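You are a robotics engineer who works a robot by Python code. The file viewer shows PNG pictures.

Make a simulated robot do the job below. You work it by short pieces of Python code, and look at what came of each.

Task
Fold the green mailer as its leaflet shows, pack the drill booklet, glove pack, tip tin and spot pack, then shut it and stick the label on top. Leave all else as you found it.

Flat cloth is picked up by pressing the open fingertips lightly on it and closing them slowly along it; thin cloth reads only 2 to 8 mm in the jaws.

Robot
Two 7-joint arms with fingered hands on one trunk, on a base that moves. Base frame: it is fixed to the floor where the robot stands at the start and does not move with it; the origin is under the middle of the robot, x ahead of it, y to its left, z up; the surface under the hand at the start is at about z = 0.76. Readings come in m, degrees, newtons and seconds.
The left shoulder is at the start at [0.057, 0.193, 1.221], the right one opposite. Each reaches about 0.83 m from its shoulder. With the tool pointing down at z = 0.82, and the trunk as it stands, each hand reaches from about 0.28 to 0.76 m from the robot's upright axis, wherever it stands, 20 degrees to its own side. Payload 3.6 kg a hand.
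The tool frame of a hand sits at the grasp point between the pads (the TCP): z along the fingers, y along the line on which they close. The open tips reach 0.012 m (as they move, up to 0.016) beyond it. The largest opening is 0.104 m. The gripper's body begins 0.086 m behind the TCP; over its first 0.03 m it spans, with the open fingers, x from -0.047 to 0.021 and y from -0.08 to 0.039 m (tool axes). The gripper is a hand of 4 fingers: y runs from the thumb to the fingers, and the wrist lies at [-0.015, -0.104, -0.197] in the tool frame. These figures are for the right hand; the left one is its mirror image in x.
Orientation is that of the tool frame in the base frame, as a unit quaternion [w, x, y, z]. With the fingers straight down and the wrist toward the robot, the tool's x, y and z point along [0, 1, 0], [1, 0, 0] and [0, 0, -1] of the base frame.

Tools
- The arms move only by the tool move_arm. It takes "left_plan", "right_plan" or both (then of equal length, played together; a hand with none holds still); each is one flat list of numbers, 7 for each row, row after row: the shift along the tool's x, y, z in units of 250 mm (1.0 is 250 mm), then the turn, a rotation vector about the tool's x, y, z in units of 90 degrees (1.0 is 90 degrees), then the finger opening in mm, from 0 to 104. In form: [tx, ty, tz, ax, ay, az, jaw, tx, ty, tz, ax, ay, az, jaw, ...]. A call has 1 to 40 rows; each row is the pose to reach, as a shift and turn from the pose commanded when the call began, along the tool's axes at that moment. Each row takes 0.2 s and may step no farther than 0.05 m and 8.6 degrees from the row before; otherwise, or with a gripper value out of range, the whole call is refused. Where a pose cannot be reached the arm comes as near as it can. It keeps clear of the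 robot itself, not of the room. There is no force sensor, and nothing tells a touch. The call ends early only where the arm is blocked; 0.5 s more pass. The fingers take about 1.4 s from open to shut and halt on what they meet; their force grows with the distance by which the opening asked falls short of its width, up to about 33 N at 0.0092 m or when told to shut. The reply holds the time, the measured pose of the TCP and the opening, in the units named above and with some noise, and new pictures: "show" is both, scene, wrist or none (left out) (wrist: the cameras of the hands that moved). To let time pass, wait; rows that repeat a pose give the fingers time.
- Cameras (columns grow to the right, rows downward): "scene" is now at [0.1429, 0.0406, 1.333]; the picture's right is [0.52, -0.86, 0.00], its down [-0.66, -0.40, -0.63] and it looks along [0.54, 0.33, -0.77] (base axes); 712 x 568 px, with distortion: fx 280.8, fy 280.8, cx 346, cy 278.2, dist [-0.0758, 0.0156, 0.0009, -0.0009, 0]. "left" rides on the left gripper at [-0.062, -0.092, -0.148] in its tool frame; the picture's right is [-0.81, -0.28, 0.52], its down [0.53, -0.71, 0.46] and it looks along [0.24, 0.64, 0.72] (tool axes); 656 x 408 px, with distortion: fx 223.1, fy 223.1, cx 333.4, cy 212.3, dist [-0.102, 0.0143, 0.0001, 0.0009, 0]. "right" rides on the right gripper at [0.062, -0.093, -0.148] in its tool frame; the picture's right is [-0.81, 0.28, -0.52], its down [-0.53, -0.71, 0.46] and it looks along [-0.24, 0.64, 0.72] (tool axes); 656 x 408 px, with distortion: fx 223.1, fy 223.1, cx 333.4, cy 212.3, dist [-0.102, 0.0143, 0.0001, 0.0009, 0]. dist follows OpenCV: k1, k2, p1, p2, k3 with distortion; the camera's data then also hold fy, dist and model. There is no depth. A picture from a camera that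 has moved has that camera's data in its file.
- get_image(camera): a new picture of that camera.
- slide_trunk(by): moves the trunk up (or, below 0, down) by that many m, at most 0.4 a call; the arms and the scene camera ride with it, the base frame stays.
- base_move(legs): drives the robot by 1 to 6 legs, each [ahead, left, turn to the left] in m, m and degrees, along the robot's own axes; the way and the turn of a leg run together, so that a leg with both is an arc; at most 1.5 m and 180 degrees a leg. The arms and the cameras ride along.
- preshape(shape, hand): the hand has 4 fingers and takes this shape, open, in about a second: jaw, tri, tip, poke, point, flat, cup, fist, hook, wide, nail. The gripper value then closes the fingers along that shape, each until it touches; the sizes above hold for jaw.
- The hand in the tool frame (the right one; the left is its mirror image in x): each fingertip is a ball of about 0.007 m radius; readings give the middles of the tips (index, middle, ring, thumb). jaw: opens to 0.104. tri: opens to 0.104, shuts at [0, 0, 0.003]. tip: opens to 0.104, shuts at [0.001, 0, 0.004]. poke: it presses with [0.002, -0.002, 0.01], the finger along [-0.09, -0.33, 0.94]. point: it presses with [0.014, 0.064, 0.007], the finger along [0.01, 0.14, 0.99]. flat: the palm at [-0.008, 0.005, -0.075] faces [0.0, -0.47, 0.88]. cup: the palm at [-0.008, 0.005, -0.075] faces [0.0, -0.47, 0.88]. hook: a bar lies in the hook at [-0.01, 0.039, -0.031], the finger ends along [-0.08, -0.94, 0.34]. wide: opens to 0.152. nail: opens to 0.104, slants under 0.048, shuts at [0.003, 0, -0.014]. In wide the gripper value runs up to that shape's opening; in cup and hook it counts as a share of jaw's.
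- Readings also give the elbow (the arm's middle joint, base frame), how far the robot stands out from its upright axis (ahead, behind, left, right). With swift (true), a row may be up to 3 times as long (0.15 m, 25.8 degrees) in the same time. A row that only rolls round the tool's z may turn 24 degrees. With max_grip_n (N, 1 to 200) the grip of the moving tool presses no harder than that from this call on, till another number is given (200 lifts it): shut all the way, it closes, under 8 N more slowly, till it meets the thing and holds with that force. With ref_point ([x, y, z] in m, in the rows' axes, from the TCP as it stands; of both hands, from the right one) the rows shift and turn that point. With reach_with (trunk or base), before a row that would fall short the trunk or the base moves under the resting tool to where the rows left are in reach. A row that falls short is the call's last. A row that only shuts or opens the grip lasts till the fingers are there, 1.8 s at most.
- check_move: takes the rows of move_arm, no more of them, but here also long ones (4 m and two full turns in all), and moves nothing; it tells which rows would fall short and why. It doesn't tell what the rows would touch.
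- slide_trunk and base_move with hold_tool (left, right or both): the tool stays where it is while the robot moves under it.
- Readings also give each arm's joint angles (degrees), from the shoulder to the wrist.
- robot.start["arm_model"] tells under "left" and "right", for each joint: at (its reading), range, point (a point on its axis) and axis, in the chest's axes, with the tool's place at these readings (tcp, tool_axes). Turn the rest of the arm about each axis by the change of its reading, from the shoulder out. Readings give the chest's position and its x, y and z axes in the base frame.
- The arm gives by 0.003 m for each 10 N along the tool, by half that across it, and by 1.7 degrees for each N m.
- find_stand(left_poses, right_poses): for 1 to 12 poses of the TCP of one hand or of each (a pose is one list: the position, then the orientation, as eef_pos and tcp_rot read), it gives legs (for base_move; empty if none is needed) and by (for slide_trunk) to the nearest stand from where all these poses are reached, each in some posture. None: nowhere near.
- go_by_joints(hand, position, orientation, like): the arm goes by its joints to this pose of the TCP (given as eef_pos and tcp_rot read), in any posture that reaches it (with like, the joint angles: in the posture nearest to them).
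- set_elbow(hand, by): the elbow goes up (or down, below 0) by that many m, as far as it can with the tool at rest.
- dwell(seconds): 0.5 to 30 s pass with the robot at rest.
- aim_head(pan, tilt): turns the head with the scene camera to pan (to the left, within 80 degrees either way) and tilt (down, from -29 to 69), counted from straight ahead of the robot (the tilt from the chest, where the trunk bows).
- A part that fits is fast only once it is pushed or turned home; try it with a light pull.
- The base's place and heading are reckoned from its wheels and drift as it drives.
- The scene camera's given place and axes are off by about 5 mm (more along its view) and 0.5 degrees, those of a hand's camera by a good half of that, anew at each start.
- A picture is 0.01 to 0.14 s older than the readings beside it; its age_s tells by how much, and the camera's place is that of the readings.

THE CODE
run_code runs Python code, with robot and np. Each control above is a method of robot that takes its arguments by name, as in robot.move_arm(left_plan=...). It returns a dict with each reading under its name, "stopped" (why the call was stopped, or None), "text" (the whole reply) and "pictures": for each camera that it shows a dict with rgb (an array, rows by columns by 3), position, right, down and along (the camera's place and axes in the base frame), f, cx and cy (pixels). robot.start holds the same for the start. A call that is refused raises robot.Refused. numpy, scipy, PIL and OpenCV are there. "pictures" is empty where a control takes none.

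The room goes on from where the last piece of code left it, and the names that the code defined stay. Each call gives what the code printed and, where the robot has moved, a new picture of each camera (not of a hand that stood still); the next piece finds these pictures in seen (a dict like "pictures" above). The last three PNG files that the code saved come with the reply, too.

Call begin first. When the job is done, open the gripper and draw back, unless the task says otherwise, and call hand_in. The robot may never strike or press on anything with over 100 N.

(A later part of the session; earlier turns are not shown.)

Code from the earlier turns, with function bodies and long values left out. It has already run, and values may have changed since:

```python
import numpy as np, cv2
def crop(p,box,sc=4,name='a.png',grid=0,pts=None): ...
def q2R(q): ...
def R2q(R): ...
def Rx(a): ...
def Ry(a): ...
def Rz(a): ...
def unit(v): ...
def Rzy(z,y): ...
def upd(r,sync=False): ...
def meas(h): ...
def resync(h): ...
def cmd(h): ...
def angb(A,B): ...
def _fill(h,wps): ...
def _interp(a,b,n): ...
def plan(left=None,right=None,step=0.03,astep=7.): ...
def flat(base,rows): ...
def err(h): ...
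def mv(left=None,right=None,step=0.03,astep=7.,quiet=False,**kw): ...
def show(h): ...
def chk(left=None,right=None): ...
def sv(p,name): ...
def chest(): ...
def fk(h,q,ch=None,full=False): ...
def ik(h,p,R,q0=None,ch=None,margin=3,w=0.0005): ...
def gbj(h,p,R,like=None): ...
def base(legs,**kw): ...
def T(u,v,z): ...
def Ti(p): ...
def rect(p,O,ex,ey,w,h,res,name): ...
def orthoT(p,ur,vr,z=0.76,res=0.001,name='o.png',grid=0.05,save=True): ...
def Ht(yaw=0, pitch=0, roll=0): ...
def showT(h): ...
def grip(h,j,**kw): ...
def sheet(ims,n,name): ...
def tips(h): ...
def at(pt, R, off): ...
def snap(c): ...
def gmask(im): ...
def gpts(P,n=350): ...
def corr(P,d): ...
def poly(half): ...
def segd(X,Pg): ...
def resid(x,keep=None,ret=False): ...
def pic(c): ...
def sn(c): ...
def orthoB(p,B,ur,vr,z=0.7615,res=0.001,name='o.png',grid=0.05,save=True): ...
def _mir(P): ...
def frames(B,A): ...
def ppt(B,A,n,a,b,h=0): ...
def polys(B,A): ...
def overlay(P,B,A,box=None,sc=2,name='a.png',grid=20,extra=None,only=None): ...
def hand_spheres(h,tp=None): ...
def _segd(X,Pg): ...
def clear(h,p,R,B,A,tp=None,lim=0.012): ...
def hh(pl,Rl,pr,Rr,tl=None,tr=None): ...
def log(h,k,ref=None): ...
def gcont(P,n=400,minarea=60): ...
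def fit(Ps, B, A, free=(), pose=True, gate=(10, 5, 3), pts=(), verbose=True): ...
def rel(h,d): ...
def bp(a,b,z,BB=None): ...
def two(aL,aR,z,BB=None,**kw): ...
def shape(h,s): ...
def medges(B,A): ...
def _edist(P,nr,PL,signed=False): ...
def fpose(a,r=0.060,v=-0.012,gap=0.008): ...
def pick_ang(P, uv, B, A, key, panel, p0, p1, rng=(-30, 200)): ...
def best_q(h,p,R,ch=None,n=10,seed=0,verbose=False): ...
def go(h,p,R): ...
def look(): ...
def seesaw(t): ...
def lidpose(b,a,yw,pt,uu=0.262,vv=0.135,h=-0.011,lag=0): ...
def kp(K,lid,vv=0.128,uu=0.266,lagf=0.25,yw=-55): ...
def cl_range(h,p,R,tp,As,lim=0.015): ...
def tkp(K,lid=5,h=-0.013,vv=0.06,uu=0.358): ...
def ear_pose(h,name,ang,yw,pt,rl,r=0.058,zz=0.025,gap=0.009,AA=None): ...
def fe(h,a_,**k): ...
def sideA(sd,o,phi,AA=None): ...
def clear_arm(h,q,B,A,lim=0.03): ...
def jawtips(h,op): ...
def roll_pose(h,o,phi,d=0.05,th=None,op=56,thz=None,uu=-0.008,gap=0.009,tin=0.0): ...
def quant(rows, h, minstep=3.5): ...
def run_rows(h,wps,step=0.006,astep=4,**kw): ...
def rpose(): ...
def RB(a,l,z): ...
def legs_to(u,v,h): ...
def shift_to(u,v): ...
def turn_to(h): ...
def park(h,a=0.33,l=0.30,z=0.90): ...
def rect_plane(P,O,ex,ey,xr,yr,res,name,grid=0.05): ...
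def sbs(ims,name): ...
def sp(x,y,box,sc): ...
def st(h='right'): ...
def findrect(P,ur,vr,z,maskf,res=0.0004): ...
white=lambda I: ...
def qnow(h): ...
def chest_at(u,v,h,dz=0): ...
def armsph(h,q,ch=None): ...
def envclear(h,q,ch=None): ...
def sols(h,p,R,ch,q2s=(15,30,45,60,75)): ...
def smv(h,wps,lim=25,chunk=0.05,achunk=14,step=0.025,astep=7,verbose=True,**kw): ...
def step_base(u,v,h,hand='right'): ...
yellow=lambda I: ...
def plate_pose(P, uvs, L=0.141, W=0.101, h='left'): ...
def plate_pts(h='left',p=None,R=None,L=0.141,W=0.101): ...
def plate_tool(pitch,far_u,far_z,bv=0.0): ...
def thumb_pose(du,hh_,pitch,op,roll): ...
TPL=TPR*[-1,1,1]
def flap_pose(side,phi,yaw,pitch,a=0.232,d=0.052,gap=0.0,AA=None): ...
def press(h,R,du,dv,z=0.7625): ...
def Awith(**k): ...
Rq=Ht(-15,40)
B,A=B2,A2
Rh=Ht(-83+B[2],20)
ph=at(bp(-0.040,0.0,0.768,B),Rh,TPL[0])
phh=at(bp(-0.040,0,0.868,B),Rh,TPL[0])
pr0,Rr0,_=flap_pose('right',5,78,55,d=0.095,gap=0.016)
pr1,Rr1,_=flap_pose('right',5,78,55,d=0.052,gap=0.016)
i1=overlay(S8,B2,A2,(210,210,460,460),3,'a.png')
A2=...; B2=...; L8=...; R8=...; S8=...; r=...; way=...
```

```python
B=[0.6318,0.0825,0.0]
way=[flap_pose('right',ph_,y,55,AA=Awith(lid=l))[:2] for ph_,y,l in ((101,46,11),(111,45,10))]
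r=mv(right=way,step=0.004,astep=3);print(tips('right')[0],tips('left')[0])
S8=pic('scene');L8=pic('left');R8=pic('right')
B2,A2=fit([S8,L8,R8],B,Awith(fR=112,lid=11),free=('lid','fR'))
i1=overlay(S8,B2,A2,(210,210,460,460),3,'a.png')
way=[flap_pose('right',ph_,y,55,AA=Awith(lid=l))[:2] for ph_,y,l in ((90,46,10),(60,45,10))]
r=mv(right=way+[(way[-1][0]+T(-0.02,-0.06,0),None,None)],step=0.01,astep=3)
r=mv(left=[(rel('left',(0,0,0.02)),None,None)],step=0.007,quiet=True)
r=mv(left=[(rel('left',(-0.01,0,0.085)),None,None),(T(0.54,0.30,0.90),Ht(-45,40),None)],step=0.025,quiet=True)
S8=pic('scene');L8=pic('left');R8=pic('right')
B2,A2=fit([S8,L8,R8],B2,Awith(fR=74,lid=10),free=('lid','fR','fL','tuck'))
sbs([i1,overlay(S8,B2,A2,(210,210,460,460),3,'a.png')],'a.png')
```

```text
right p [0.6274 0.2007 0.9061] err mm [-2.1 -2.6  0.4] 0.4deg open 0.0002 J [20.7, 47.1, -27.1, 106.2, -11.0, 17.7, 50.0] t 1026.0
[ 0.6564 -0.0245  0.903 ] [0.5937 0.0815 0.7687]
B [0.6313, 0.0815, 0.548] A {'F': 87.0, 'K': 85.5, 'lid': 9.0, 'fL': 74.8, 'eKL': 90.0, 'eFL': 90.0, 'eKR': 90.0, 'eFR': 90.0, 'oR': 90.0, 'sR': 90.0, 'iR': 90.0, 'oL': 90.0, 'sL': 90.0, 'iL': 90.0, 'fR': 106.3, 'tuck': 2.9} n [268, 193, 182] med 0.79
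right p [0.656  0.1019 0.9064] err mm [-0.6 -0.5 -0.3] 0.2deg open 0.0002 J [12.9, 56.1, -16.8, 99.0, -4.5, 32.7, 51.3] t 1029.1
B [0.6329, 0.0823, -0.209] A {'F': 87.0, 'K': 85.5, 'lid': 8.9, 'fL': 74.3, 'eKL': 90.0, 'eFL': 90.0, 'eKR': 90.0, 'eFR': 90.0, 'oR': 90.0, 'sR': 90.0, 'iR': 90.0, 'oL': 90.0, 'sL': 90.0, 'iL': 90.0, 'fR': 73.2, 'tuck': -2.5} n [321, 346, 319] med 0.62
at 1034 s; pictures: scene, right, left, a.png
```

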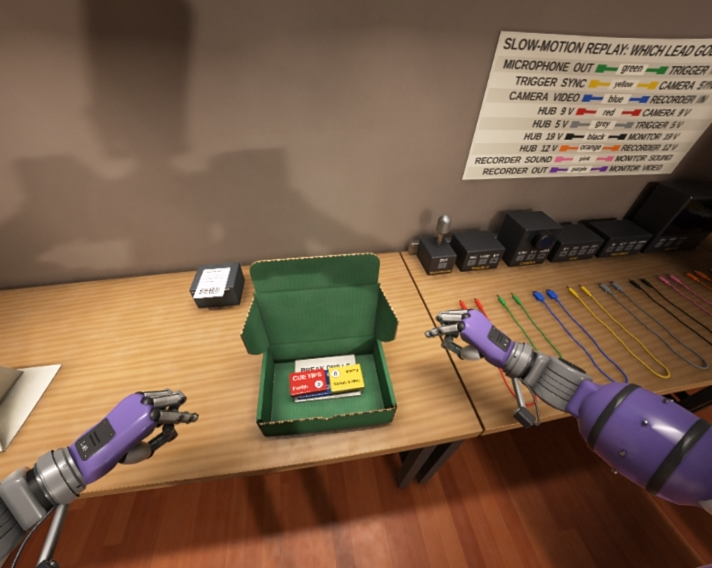

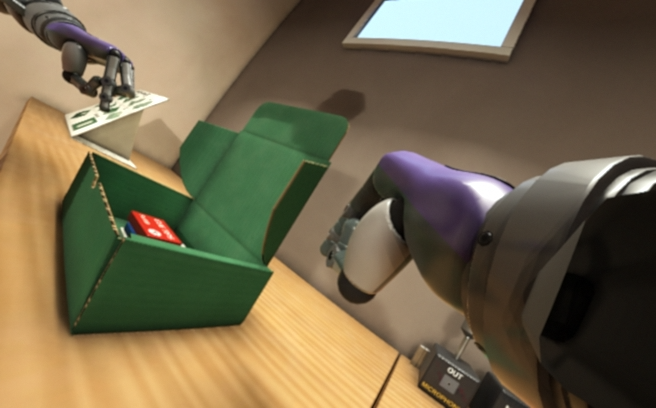

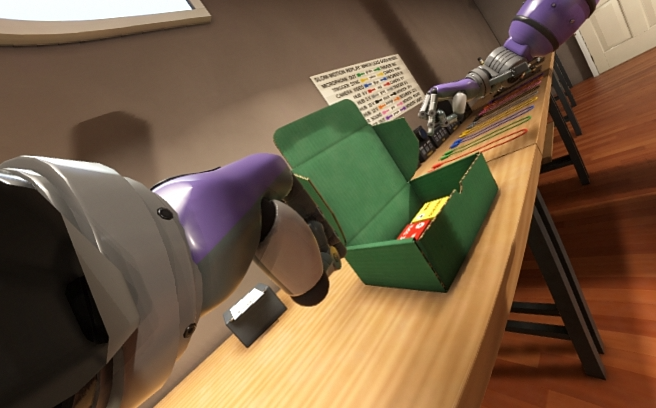

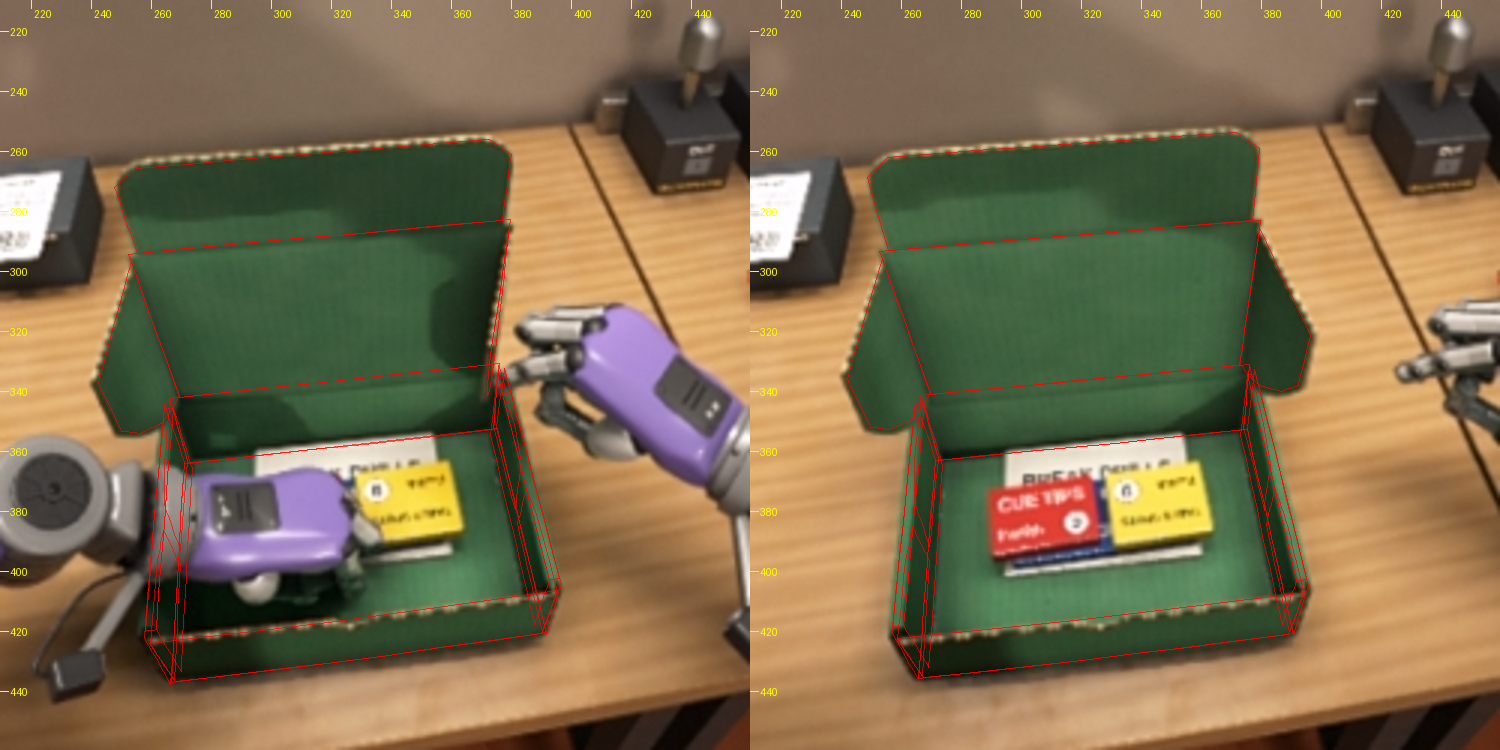

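```python
B,A=B2,A2;A['lid']=8.0;A['tuck']=0.0
CR=ppt(B,A,'lid',0.322,0);print(CR,ppt(B,A,'tuck',0.393,0))
def tuck_pose(psi,pitch,d=0.045,C=None,dv=0.0):
    C=CR if C is None else C
    R=Ht(B[2],pitch);X=C+Rz(B[2])@np.array([-d*np.sin(np.radians(psi)),dv,d*np.cos(np.radians(psi))])
    return at(X,R,(-0.002,-0.001,0.0035)),R
for dvb in (0.0,0.12):
    ch=chest_at(rpose()[0],rpose()[1]+dvb,rpose()[2]);q=None
    for psi in (3,25,45,65,85,106):
        p,R=tuck_pose(psi,min(psi+32,85))
        if q is None: q=best_q('right',p,R,ch)
        q,e,a=ik('right',p,R,q,ch);print(dvb,psi,np.round(q),round(e,4),np.round(Ti(fk('right',q,ch,True)[2][3]),3),clear('right',p,R,B,Awith(tuck=psi-3),jawtips('right',3),lim=0.0))
```

```text
[0.7113 0.082  0.9998] [0.7069 0.082  1.0706]
0.0 3 [ 57.  13. -50. 125. -22. -92.  48.] 0.0 [ 0.433 -0.152  0.98 ] {'f0-tuck': -6, 'f1-tuck': -6, 'f2-tuck': -4, 'th-tuck': -3}
0.0 25 [ 52.  22. -65. 125. -51. -80.  67.] 0.0 [ 0.403 -0.197  0.971] {'f0-tuck': -6, 'f1-tuck': -6, 'f2-tuck': -4, 'th-tuck': -3}
0.0 45 [ 51.  25. -76. 114. -79. -79.  89.] 0.0 [ 0.394 -0.212  0.971] {'f0-tuck': -6, 'f1-tuck': -6, 'f2-tuck': -4, 'th-tuck': -3}
0.0 65 [ 51.  24. -80. 107. -90. -82.  98.] 0.0 [ 0.391 -0.209  0.968] {'f0-tuck': -1, 'f1-tuck': -1, 'th-tuck': -3}
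0.0 85 [ 50.  24. -81. 104. -92. -83. 100.] 0.0 [ 0.387 -0.207  0.965] {'th-tuck': -2}
0.0 106 [ 50.  23. -82. 101. -93. -84. 102.] 0.0 [ 0.385 -0.203  0.963] {'th-tuck': -3}
0.12 3 [ 48.  31. -34. 135.  -7. -82.  46.] 0.0 [ 0.384 -0.135  0.987] {'f0-tuck': -6, 'f1-tuck': -6, 'f2-tuck': -4, 'th-tuck': -3}
0.12 25 [ 35.  39. -43. 135. -44. -63.  68.] 0.0 [ 0.322 -0.166  0.98 ] {'f0-tuck': -6, 'f1-tuck': -6, 'f2-tuck': -4, 'th-tuck': -3}
0.12 45 [ 33.  41. -53. 123. -83. -62.  99.] 0.0 [ 0.307 -0.176  0.983] {'f0-tuck': -6, 'f1-tuck': -6, 'f2-tuck': -4, 'th-tuck': -3}
0.12 65 [ 33.  40. -57. 116. -97. -68. 110.] 0.0 [ 0.307 -0.171  0.979] {'f0-tuck': -1, 'f1-tuck': -1, 'th-tuck': -3}
0.12 85 [ 32.  40. -58. 113. -99. -69. 113.] 0.0 [ 0.304 -0.168  0.976] {'th-tuck': -2}
0.12 106 [  32.   39.  -59.  110. -101.  -70.  115.] 0.0 [ 0.304 -0.164  0.973] {'th-tuck': -3}
at 1034 s; pictures: none, as the robot has not moved
```

```python
r=mv(right=[(T(0.60,-0.17,0.98),Ht(25,50),None)],step=0.03,quiet=True)
shape('right','jaw');grip('right',50,max_grip_n=200)
p0,R0_=tuck_pose(3.5,33)
ph_=p0+np.array([0,0,0.065])
print(chk(right=[(T(0.64,-0.12,1.11),Ht(10,45),None),(ph_,R0_,None),(p0,R0_,None)]))
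r=mv(right=[(T(0.64,-0.12,1.11),Ht(10,45),None),(ph_,R0_,None)],left=[(T(0.60,0.36,0.98),Ht(-55,45),None)],step=0.03,astep=6)
print(tips('right'),Ti(np.array(r['right_elbow'])),clear_arm('right',qnow('right'),B,A,0.05))
L8=pic('left');R8=pic('right');S8=pic('scene')
sbs([overlay(L8,B,A,(250,0,656,408),2,'a.png'),overlay(R8,B,A,(150,100,500,408),2,'a.png')],'a.png')
```

```text
right hand would fall short: row 1, 2, 3 (row 1: joint 4 at its end (1 is at the shoulder); short by 0.068 m and 7.0 degrees; another posture of the arm reaches the last pose; with reach_with the robot looks for a place from which the rows are in reach)
right fingertips at the last pose, as now bent (base frame): [[0.659, 0.336, 1.062], [0.665, 0.32, 1.062], [0.67, 0.305, 1.065], [0.61, 0.312, 1.028]]
STOPPED: None ['right hand out of reach, approached as far as the arm can: row 3 (row 3: joint 4 at its end (1 is at the shoulder); short by 0.01 m and 1.0 degrees)']
left err (array([-0.0124, -0.0325, -0.0317]), np.float64(4.567257663850315))
right err (array([-0.0023, -0.2465, -0.0641]), np.float64(22.60871573957352))
left p [0.4273 0.5118 0.9483] err mm [0. 0. 0.] 0.0deg open 0.0 J [-16.2, 76.6, 6.7, 113.7, -1.7, 30.5, 58.3] t 1039.5
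right p [0.6332 0.0755 1.0491] err mm [0. 0. 0.] 0.0deg open 0.0504 J [-12.1, 55.0, 17.8, 143.6, 6.4, -24.1, 49.3] t 1039.5
[[ 0.642  -0.1338  1.0699]
 [ 0.6471 -0.1502  1.0706]
 [ 0.6503 -0.1654  1.0725]
 [ 0.6009 -0.1525  1.0233]] [ 0.1719 -0.371   1.0685] {}
at 1040 s; pictures: scene, right, left, a.png
```

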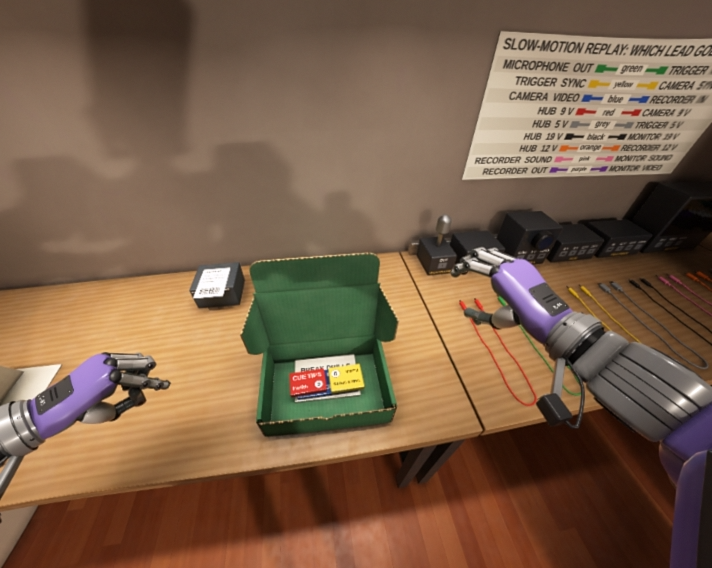

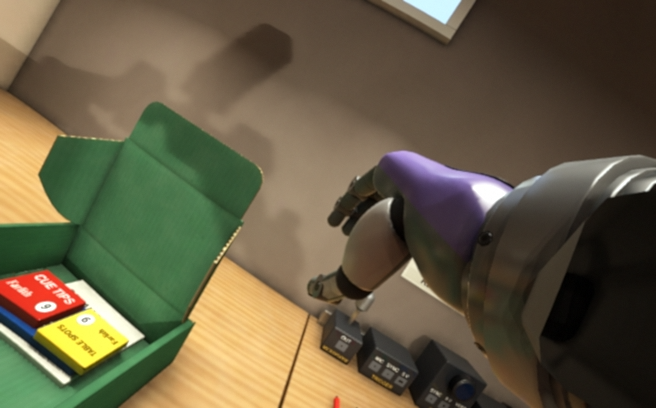

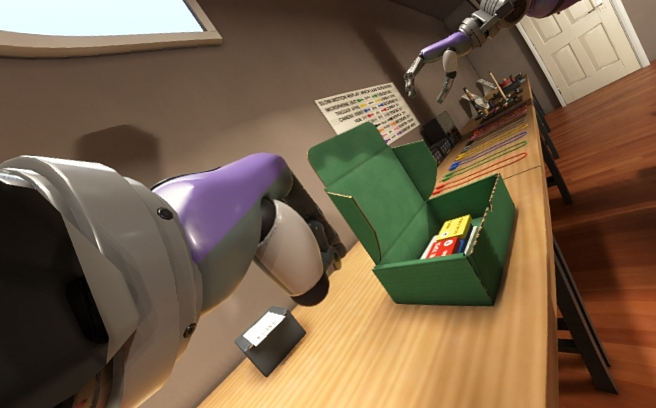

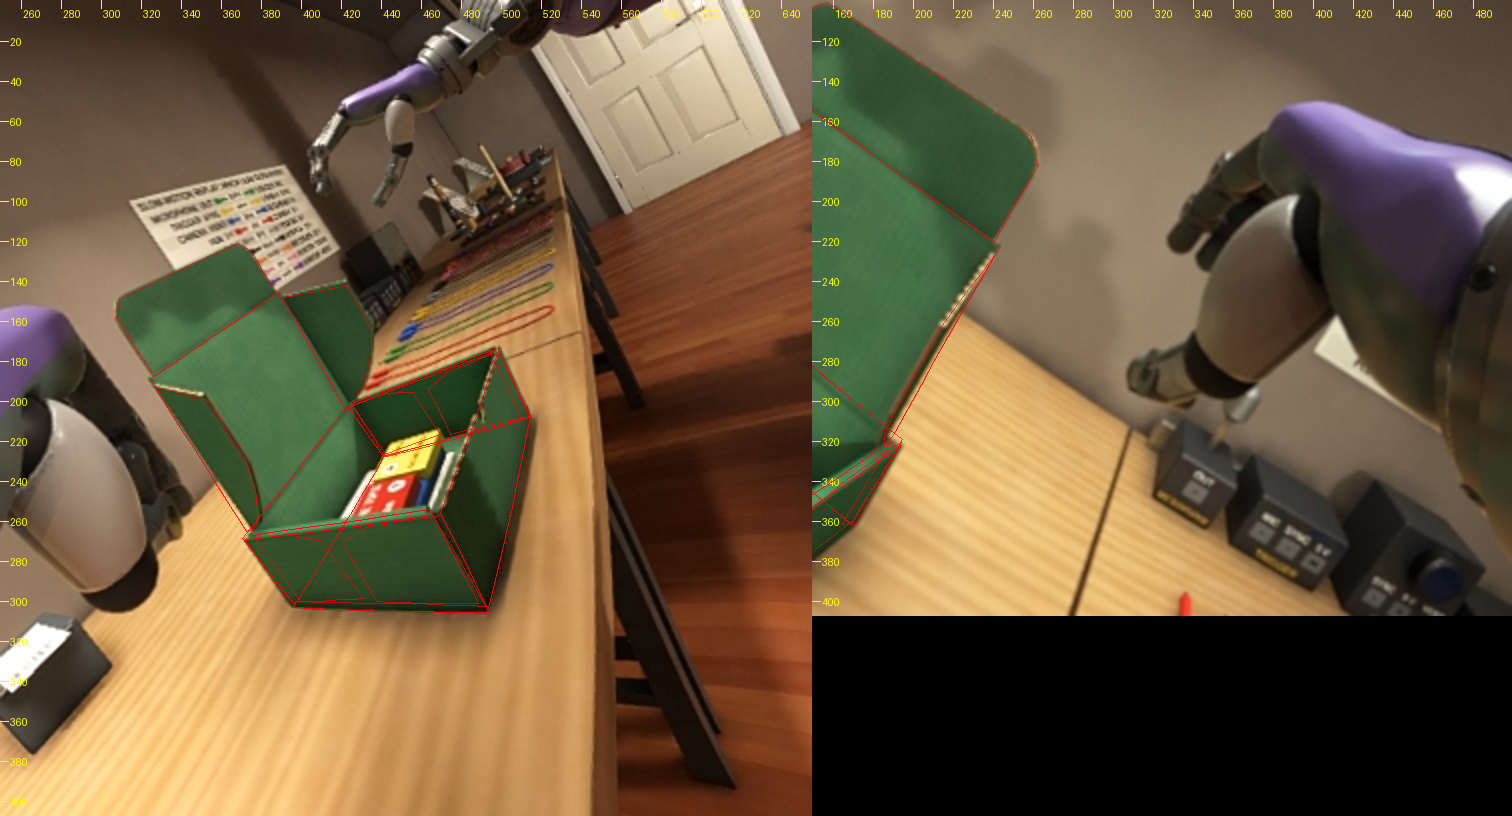

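```python
shift_to(0.14,0.10)
L8=pic('left');R8=pic('right');S8=pic('scene')
B,A=fit([S8,L8,R8],B,A,free=('lid',))
CR=ppt(B,A,'lid',0.322,0);print(CR)
p0,R0_=tuck_pose(3.5,33);ph_=p0+np.array([0,0,0.065])
w=[(T(0.69,-0.13,1.07),Ht(10,40),None),(T(0.70,-0.10,1.115),Ht(5,36),None),(ph_,R0_,None)]
t=chk(right=w+[(p0,R0_,None)]);print(t)
if 'every row' in t:
    r=mv(right=w,left=[(T(0.60,0.36,0.98),Ht(-55,45),None)],step=0.03,astep=6)
    print(tips('right'),Ti(np.array(r['right_elbow'])),clear_arm('right',qnow('right'),B,A,0.05))
L8=pic('left');R8=pic('right');S8=pic('scene')
sbs([overlay(L8,B,A,(250,0,656,408),2,'a.png'),overlay(R8,B,A,(150,100,500,408),2,'a.png')],'a.png')
```

```text
None [0.0976, 0.1463, 21.1] [0.474, 0.26, 0.565, 0.533]
robot T [0.1419 0.1038 1.    ]
B [0.632, 0.0827, -0.4096] A {'F': 87.0, 'K': 85.5, 'lid': 8.0, 'fL': 74.3, 'eKL': 90.0, 'eFL': 90.0, 'eKR': 90.0, 'eFR': 90.0, 'oR': 90.0, 'sR': 90.0, 'iR': 90.0, 'oL': 90.0, 'sL': 90.0, 'iL': 90.0, 'fR': 73.2, 'tuck': 0.0} n [327, 324, 333] med 0.56
[0.7104 0.0821 0.9998]
every row is in reach
right fingertips at the last pose, as now bent (base frame): [[0.661, 0.337, 1.063], [0.667, 0.321, 1.063], [0.672, 0.305, 1.066], [0.611, 0.313, 1.029]]
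left p [0.4384 0.5451 0.9809] err mm [-1.3  0.8  0.9] 0.1deg open 0.0 J [24.8, 74.7, -22.1, 100.7, -12.5, 39.2, 74.7] t 1044.7
right p [0.6368 0.321  1.1133] err mm [ 2.2 -0.9  0.1] 0.2deg open 0.0504 J [73.3, 16.3, -48.0, 119.7, -5.0, -95.9, 49.9] t 1044.7
[[0.737  0.0885 1.1275]
 [0.7371 0.0713 1.1282]
 [0.736  0.0559 1.1306]
 [0.682  0.0829 1.0934]] [ 0.4507 -0.1549  1.0475] {}
at 1045 s; pictures: scene, right, left, a.png
```

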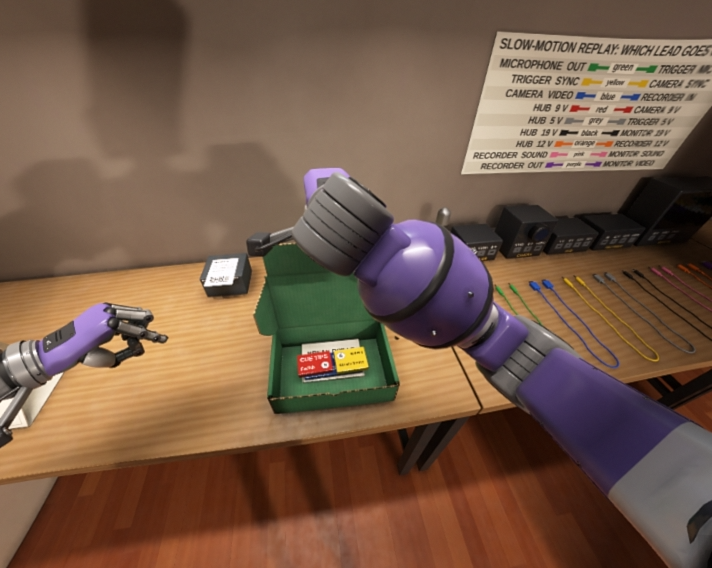

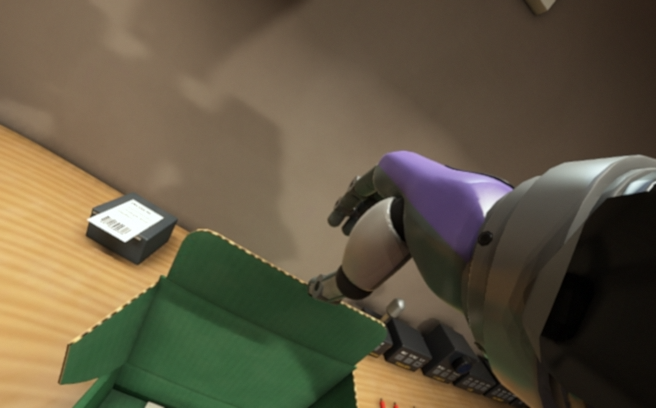

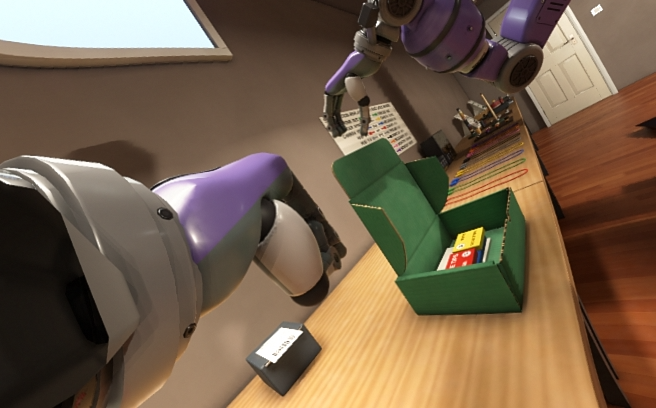

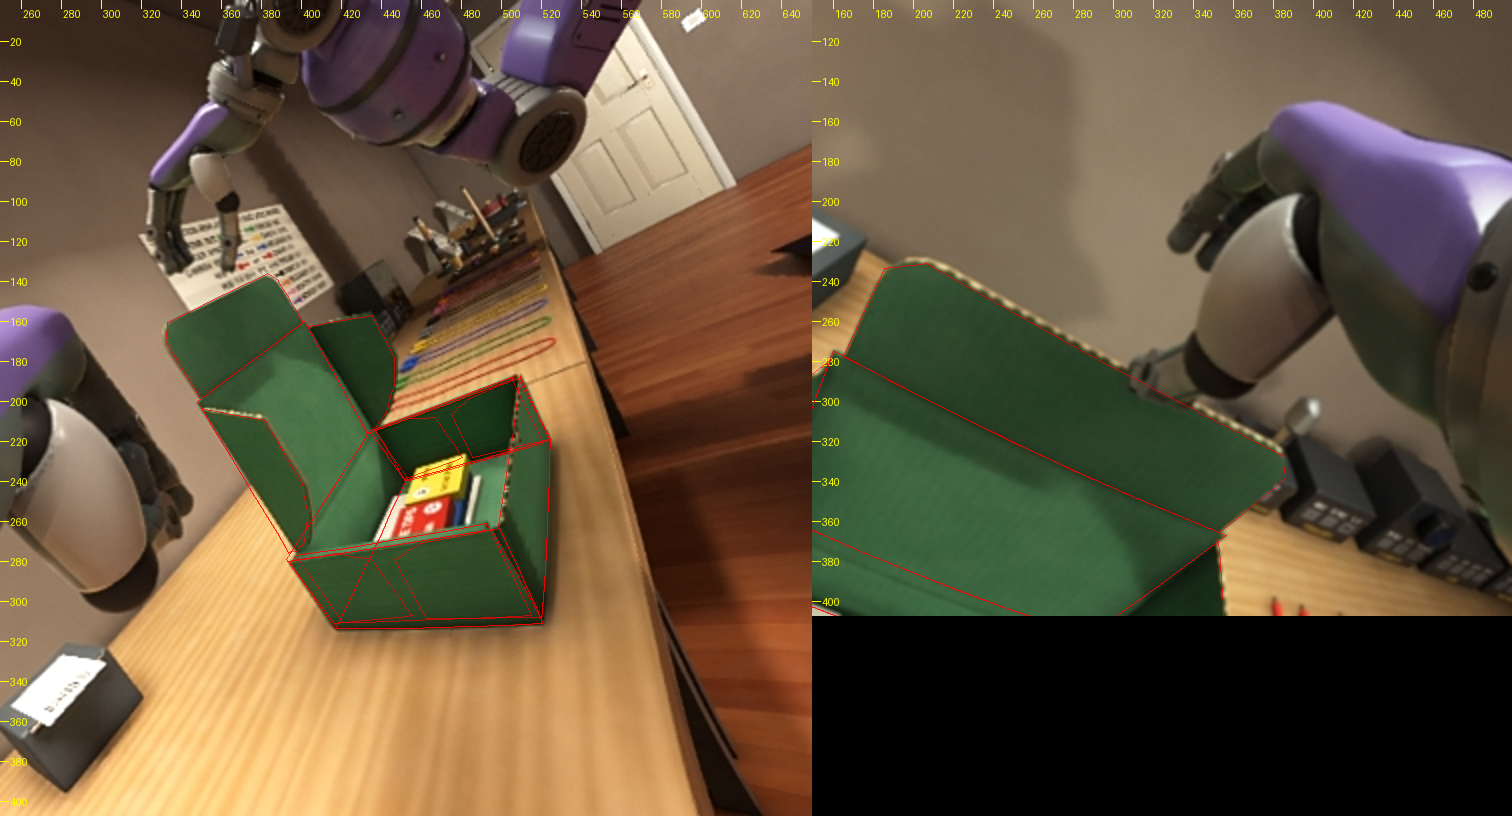

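```python
r=mv(right=[(p0,R0_,None)],step=0.012)
grip('right',0,max_grip_n=200);upd(robot.dwell(seconds=0.5));st()
def view(name='a.png',guess=None,free=('lid','tuck')):
    global B2,A2,L8,R8,S8
    L8=pic('left');R8=pic('right');S8=pic('scene')
    B2,A2=fit([S8,L8,R8],B,guess or A,free=free)
    return overlay(L8,B2,A2,(290,60,560,330),2.8,name)
i1=view(guess=Awith(tuck=6))
way=[tuck_pose(ps,min(ps+32,85)) for ps in (10,18,26)]
r=mv(right=way,step=0.004,astep=3);st()
i2=view(guess=Awith(tuck=22))
sbs([i1,i2],'a.png')
```

```text
right p [0.6354 0.3187 1.0489] err mm [ 0.8 -3.2  0.7] 0.2deg open 0.0504 J [65.8, 19.4, -52.1, 118.5, -11.0, -88.4, 54.8] t 1046.2
op 0.0006 err [-0.4 -2.3  2.4] tipz [1.0506 1.0505 1.053  1.0443] y [ 0.004   0.0038  0.0035 -0.0081] z [ 0.0026  0.0026 -0.0005  0.0023]
B [0.6492, 0.0879, -4.3011] A {'F': 87.0, 'K': 85.5, 'lid': 12.4, 'fL': 74.3, 'eKL': 90.0, 'eFL': 90.0, 'eKR': 90.0, 'eFR': 90.0, 'oR': 90.0, 'sR': 90.0, 'iR': 90.0, 'oL': 90.0, 'sL': 90.0, 'iL': 90.0, 'fR': 73.2, 'tuck': 6.3} n [202, 292, 286] med 0.72
right p [0.6181 0.3142 1.0439] err mm [ 0.8 -1.5  1. ] 0.6deg open 0.0 J [56.2, 24.4, -62.8, 119.8, -46.2, -75.3, 71.1] t 1052.1
op 0.0 err [ 0.2 -1.7  1. ] tipz [1.0467 1.0458 1.0472 1.0358] y [ 0.0049  0.0039  0.0035 -0.0081] z [ 0.0024  0.0027 -0.0005  0.0023]
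B [0.6622, 0.0896, -8.0851] A {'F': 87.0, 'K': 85.5, 'lid': 14.0, 'fL': 74.3, 'eKL': 90.0, 'eFL': 90.0, 'eKR': 90.0, 'eFR': 90.0, 'oR': 90.0, 'sR': 90.0, 'iR': 90.0, 'oL': 90.0, 'sL': 90.0, 'iL': 90.0, 'fR': 73.2, 'tuck': 17.5} n [162, 178, 215] med 0.78
at 1052 s; pictures: scene, right, a.png
```

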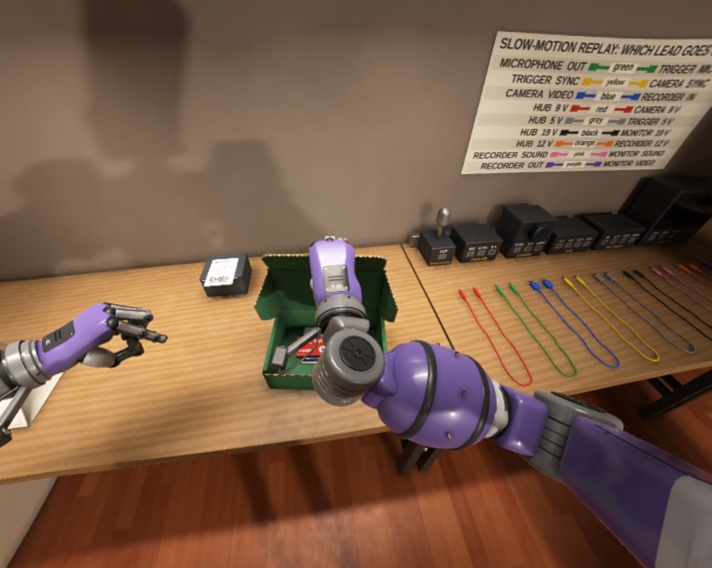

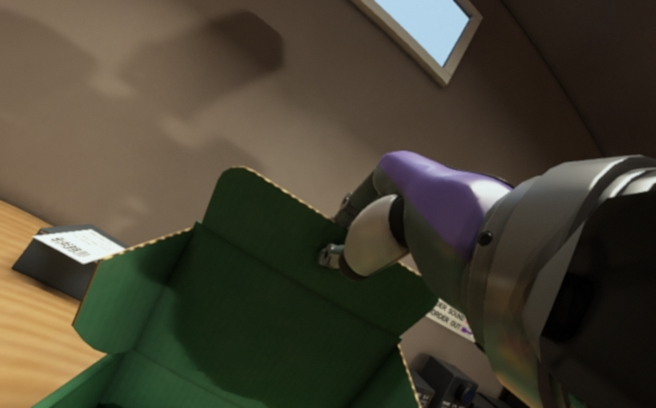

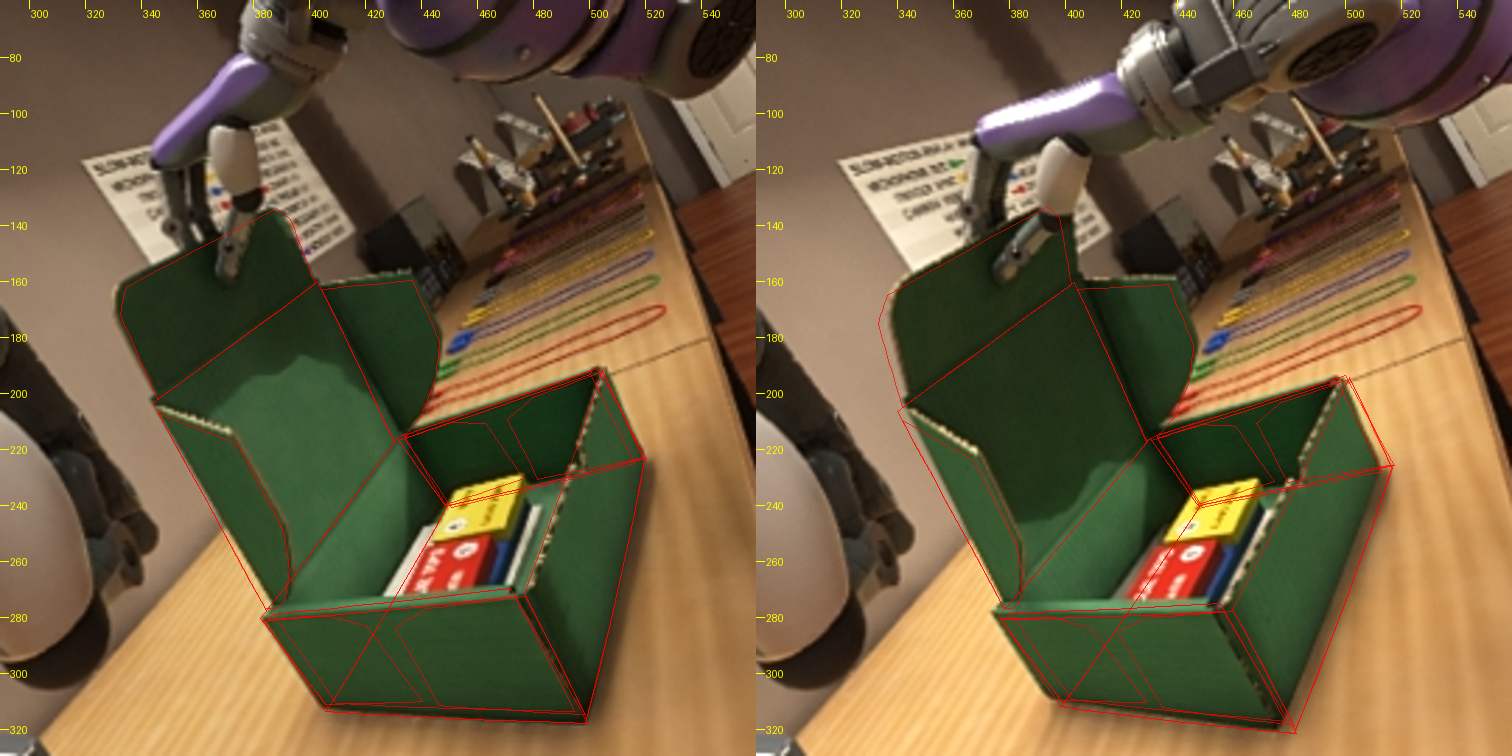

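```python
for k in range(2):
    B2,A2=fit([S8,L8,R8],B2,A2,free=('lid','tuck','K'),gate=(10,6,3))
B,A=B2,A2
CR=ppt(B,A,'lid',0.322,0);tp=tips('right');pin=(tp[0]+tp[1])/4+tp[3]/2
print('crease',CR,'pin',pin,'d',np.linalg.norm((pin-CR)[[0,2]]),'psi',np.degrees(np.arctan2(CR[0]-pin[0],pin[2]-CR[2])))
sbs([overlay(L8,B,A,(290,60,560,330),2.8,'a.png'),overlay(S8,B,A,(230,220,430,420),3.7,'a.png')],'a.png')
```

```text
B [0.6718, 0.0886, -9.111] A {'F': 87.0, 'K': 92.7, 'lid': 7.2, 'fL': 74.3, 'eKL': 90.0, 'eFL': 90.0, 'eKR': 90.0, 'eFR': 90.0, 'oR': 90.0, 'sR': 90.0, 'iR': 90.0, 'oL': 90.0, 'sL': 90.0, 'iL': 90.0, 'fR': 73.2, 'tuck': 17.6} n [201, 223, 273] med 0.83
B [0.6718, 0.0886, -9.1111] A {'F': 87.0, 'K': 92.7, 'lid': 7.2, 'fL': 74.3, 'eKL': 90.0, 'eFL': 90.0, 'eKR': 90.0, 'eFR': 90.0, 'oR': 90.0, 'sR': 90.0, 'iR': 90.0, 'oL': 90.0, 'sL': 90.0, 'iL': 90.0, 'fR': 73.2, 'tuck': 17.6} n [201, 223, 273] med 0.83
crease [0.7218 0.0806 0.9978] pin [0.6895 0.0817 1.041 ] d 0.05395252089111204 psi 36.75844151457595
at 1052 s; pictures: a.png
```

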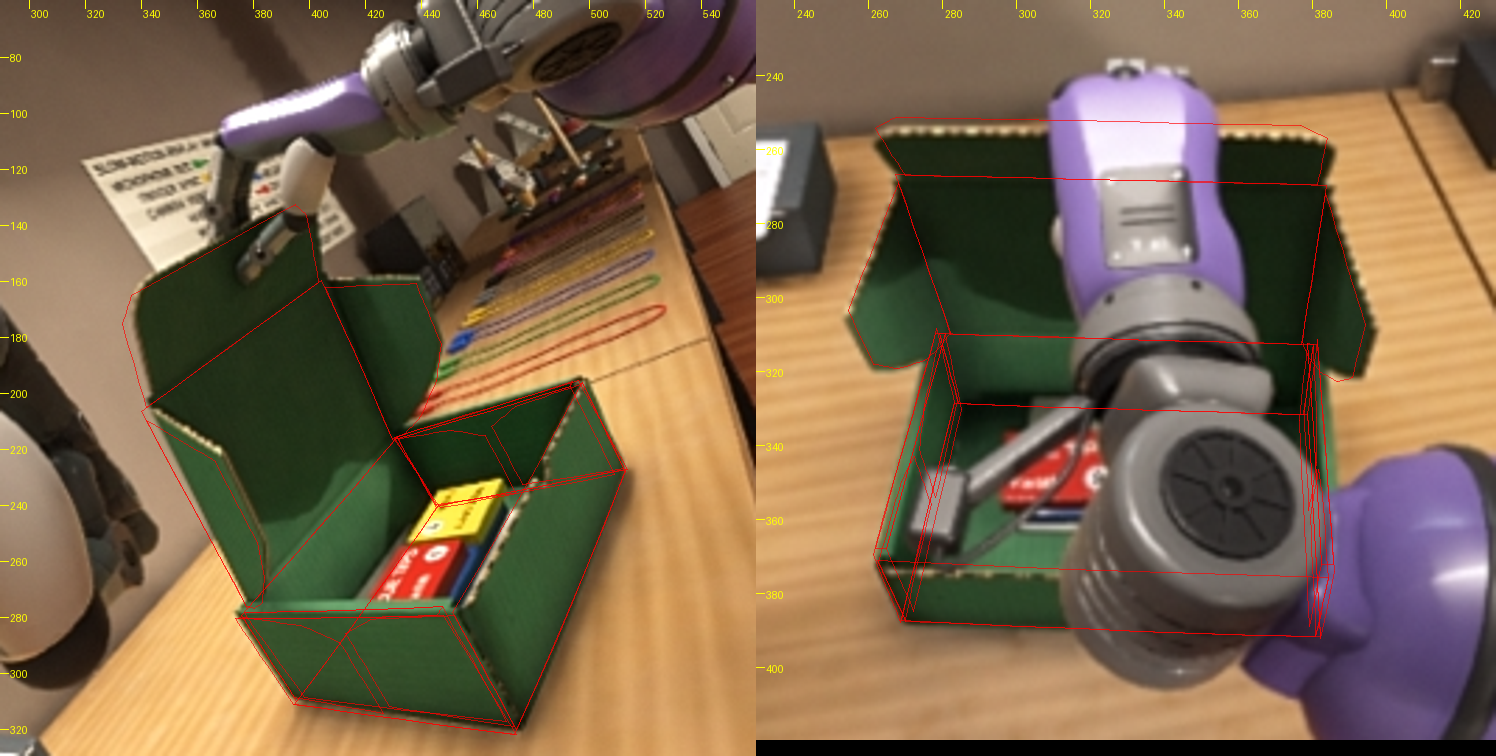

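```python
def tuck_pose(psi,pitch,d=0.052,yaw=-1.0):
    R=Ht(yaw,pitch);X=CR+np.array([-d*np.sin(np.radians(psi)),0.002,d*np.cos(np.radians(psi))])
    return at(X,R,(-0.002,-0.002,0.0025)),R
def pinstate():
    C=ppt(B2,A2,'lid',0.322,0);tp=tips('right');pin=(tp[0]+tp[1])/4+tp[3]/2
    psi=np.degrees(np.arctan2(C[0]-pin[0],pin[2]-C[2]))
    print('crease',C,'pin',pin,'d %.3f psi %.1f rel %.1f'%(np.linalg.norm((pin-C)[[0,2]]),psi,psi-(A2['K']+A2['lid']-90)));return psi-(A2['K']+A2['lid']-90)
A['K']=90;A['lid']=10
way=[tuck_pose(ps,pt) for ps,pt in ((42,62),(52,70),(63,77),(74,82))]
r=mv(right=way,step=0.004,astep=3);st()
i1=view(guess=Awith(tuck=62),free=('lid','tuck','K'));pinstate()
sbs([i1,overlay(S8,B2,A2,(230,220,430,420),3.7,'a.png')],'a.png')
```

```text
right p [0.5995 0.3098 1.0187] err mm [-0.2  0.2  4.2] 0.6deg open 0.0 J [50.4, 24.3, -71.5, 103.1, -86.9, -74.0, 99.5] t 1054.8
op 0.0 err [-0.2  0.3  4.2] tipz [1.0232 1.0233 1.0237 1.0116] y [ 0.0049  0.005   0.0049 -0.0069] z [0.0024 0.003  0.0001 0.0017]
B [0.6744, 0.0838, -8.122] A {'F': 87.0, 'K': 93.4, 'lid': 11.0, 'fL': 74.3, 'eKL': 90.0, 'eFL': 90.0, 'eKR': 90.0, 'eFR': 90.0, 'oR': 90.0, 'sR': 90.0, 'iR': 90.0, 'oL': 90.0, 'sL': 90.0, 'iL': 90.0, 'fR': 73.2, 'tuck': 46.2} n [238, 285, 356] med 0.53
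crease [0.7113 0.0785 0.9951] pin [0.6715 0.0839 1.0174] d 0.046 psi 60.7 rel 46.3
at 1055 s; pictures: scene, right, a.png
```

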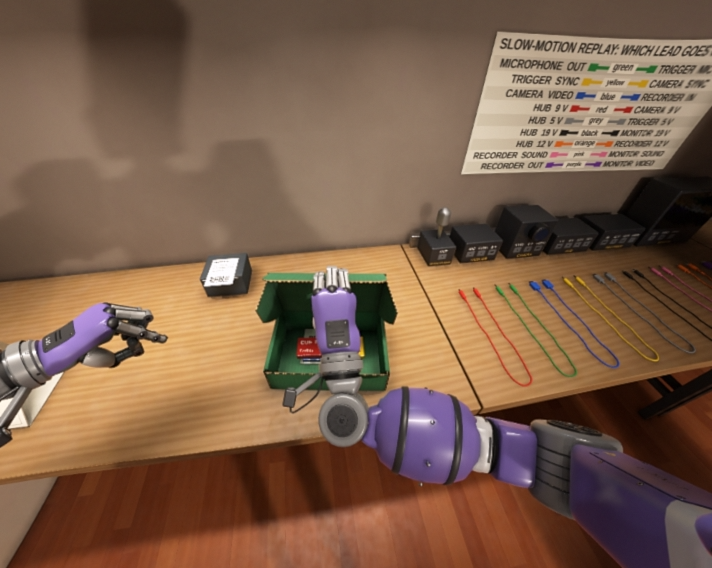

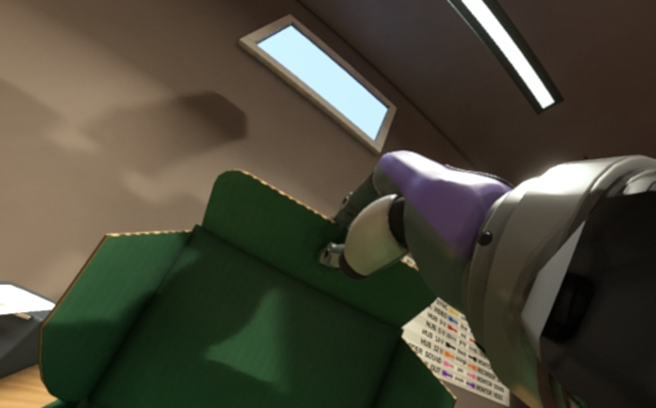

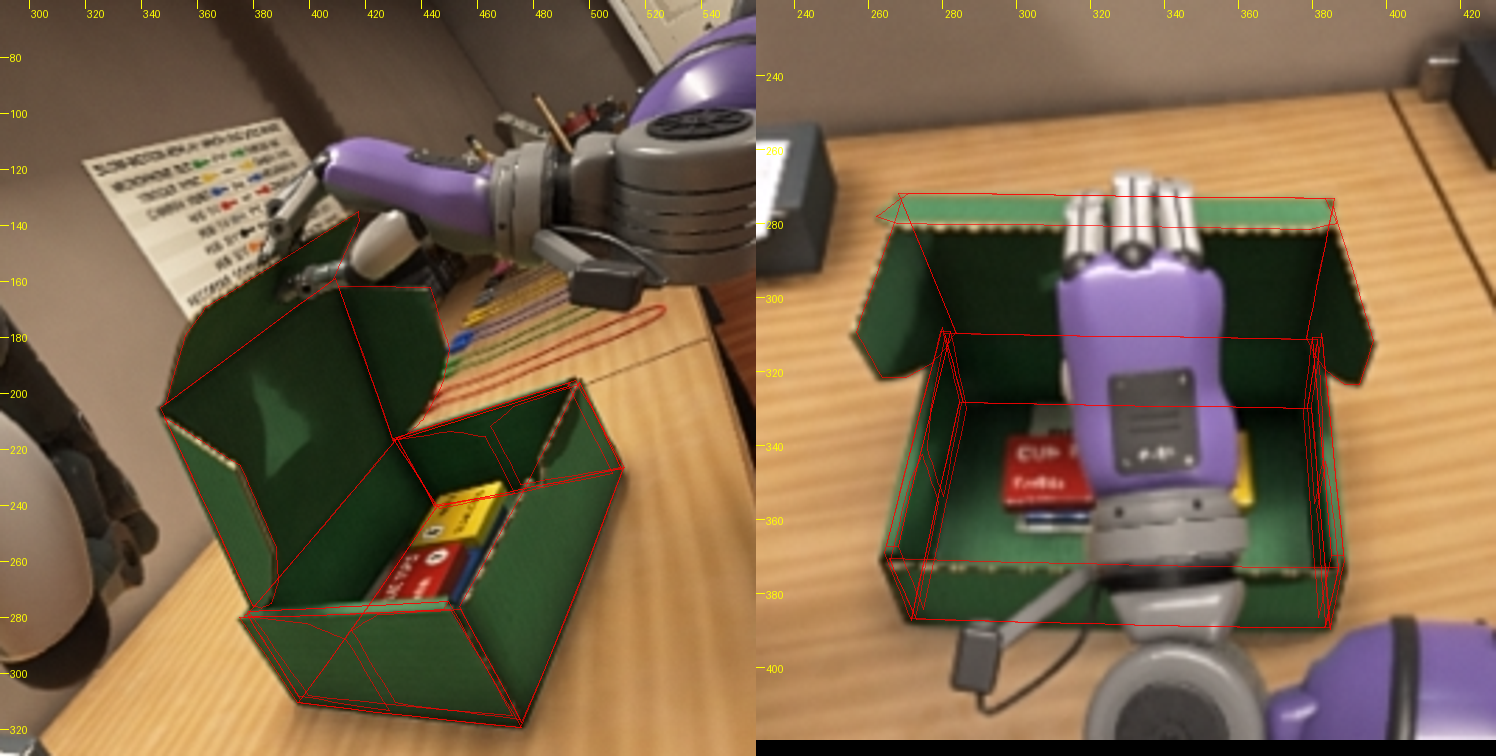

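```python
B,A=B2,A2
def pin_pose(u,z,pitch,yaw=-1.0):
    R=Ht(yaw,pitch);return at((u,0.0826,z),R,(-0.002,-0.002,0.0025)),R
r=mv(right=[pin_pose(0.675,1.006,86),pin_pose(0.680,0.996,90)],step=0.003,astep=2);st()
i1=view(guess=Awith(tuck=78,lid=6),free=('lid','tuck','K'));rel_=pinstate()
B,A=B2,A2
r=mv(right=[pin_pose(0.684,0.985,94)],step=0.003,astep=2);st()
i2=view(guess=Awith(tuck=A['tuck']+16),free=('lid','tuck','K'));rel_=pinstate()
sbs([i1,i2],'a.png')
```

```text
right p [0.607  0.3126 1.0034] err mm [-0.2  0.3  5.4] 0.5deg open 0.0 J [51.6, 21.9, -73.7, 91.3, -97.1, -78.1, 111.0] t 1056.5
op 0.0 err [-0.1  0.3  5.4] tipz [1.0074 1.0076 1.0071 0.9965] y [ 0.004   0.0041  0.0035 -0.0069] z [ 0.0028  0.0032 -0.0012  0.0024]
B [0.6757, 0.0842, -8.1641] A {'F': 87.0, 'K': 94.6, 'lid': 5.2, 'fL': 74.3, 'eKL': 90.0, 'eFL': 90.0, 'eKR': 90.0, 'eFR': 90.0, 'oR': 90.0, 'sR': 90.0, 'iR': 90.0, 'oL': 90.0, 'sL': 90.0, 'iL': 90.0, 'fR': 73.2, 'tuck': 75.9} n [246, 281, 321] med 0.49
crease [0.7235 0.0773 0.9977] pin [0.6801 0.0826 1.002 ] d 0.044 psi 84.3 rel 74.5
right p [0.6109 0.3132 0.9914] err mm [ 0.1 -0.5  4.6] 0.9deg open 0.0 J [52.4, 19.4, -74.8, 82.9, -101.9, -81.9, 117.3] t 1057.7
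op 0.0 err [-0.1 -0.5  4.6] tipz [0.9946 0.9958 0.9949 0.9835] y [ 0.003   0.0041  0.0035 -0.0081] z [ 0.003   0.0032 -0.0012  0.0025]
B [0.6746, 0.0834, -8.2163] A {'F': 87.0, 'K': 93.2, 'lid': 5.0, 'fL': 74.3, 'eKL': 90.0, 'eFL': 90.0, 'eKR': 90.0, 'eFR': 90.0, 'oR': 90.0, 'sR': 90.0, 'iR': 90.0, 'oL': 90.0, 'sL': 90.0, 'iL': 90.0, 'fR': 73.2, 'tuck': 85.9} n [251, 304, 301] med 0.67
crease [0.7287 0.0756 0.9985] pin [0.6843 0.0817 0.9894] d 0.045 psi 101.7 rel 93.5
at 1058 s; pictures: scene, right, a.png
```

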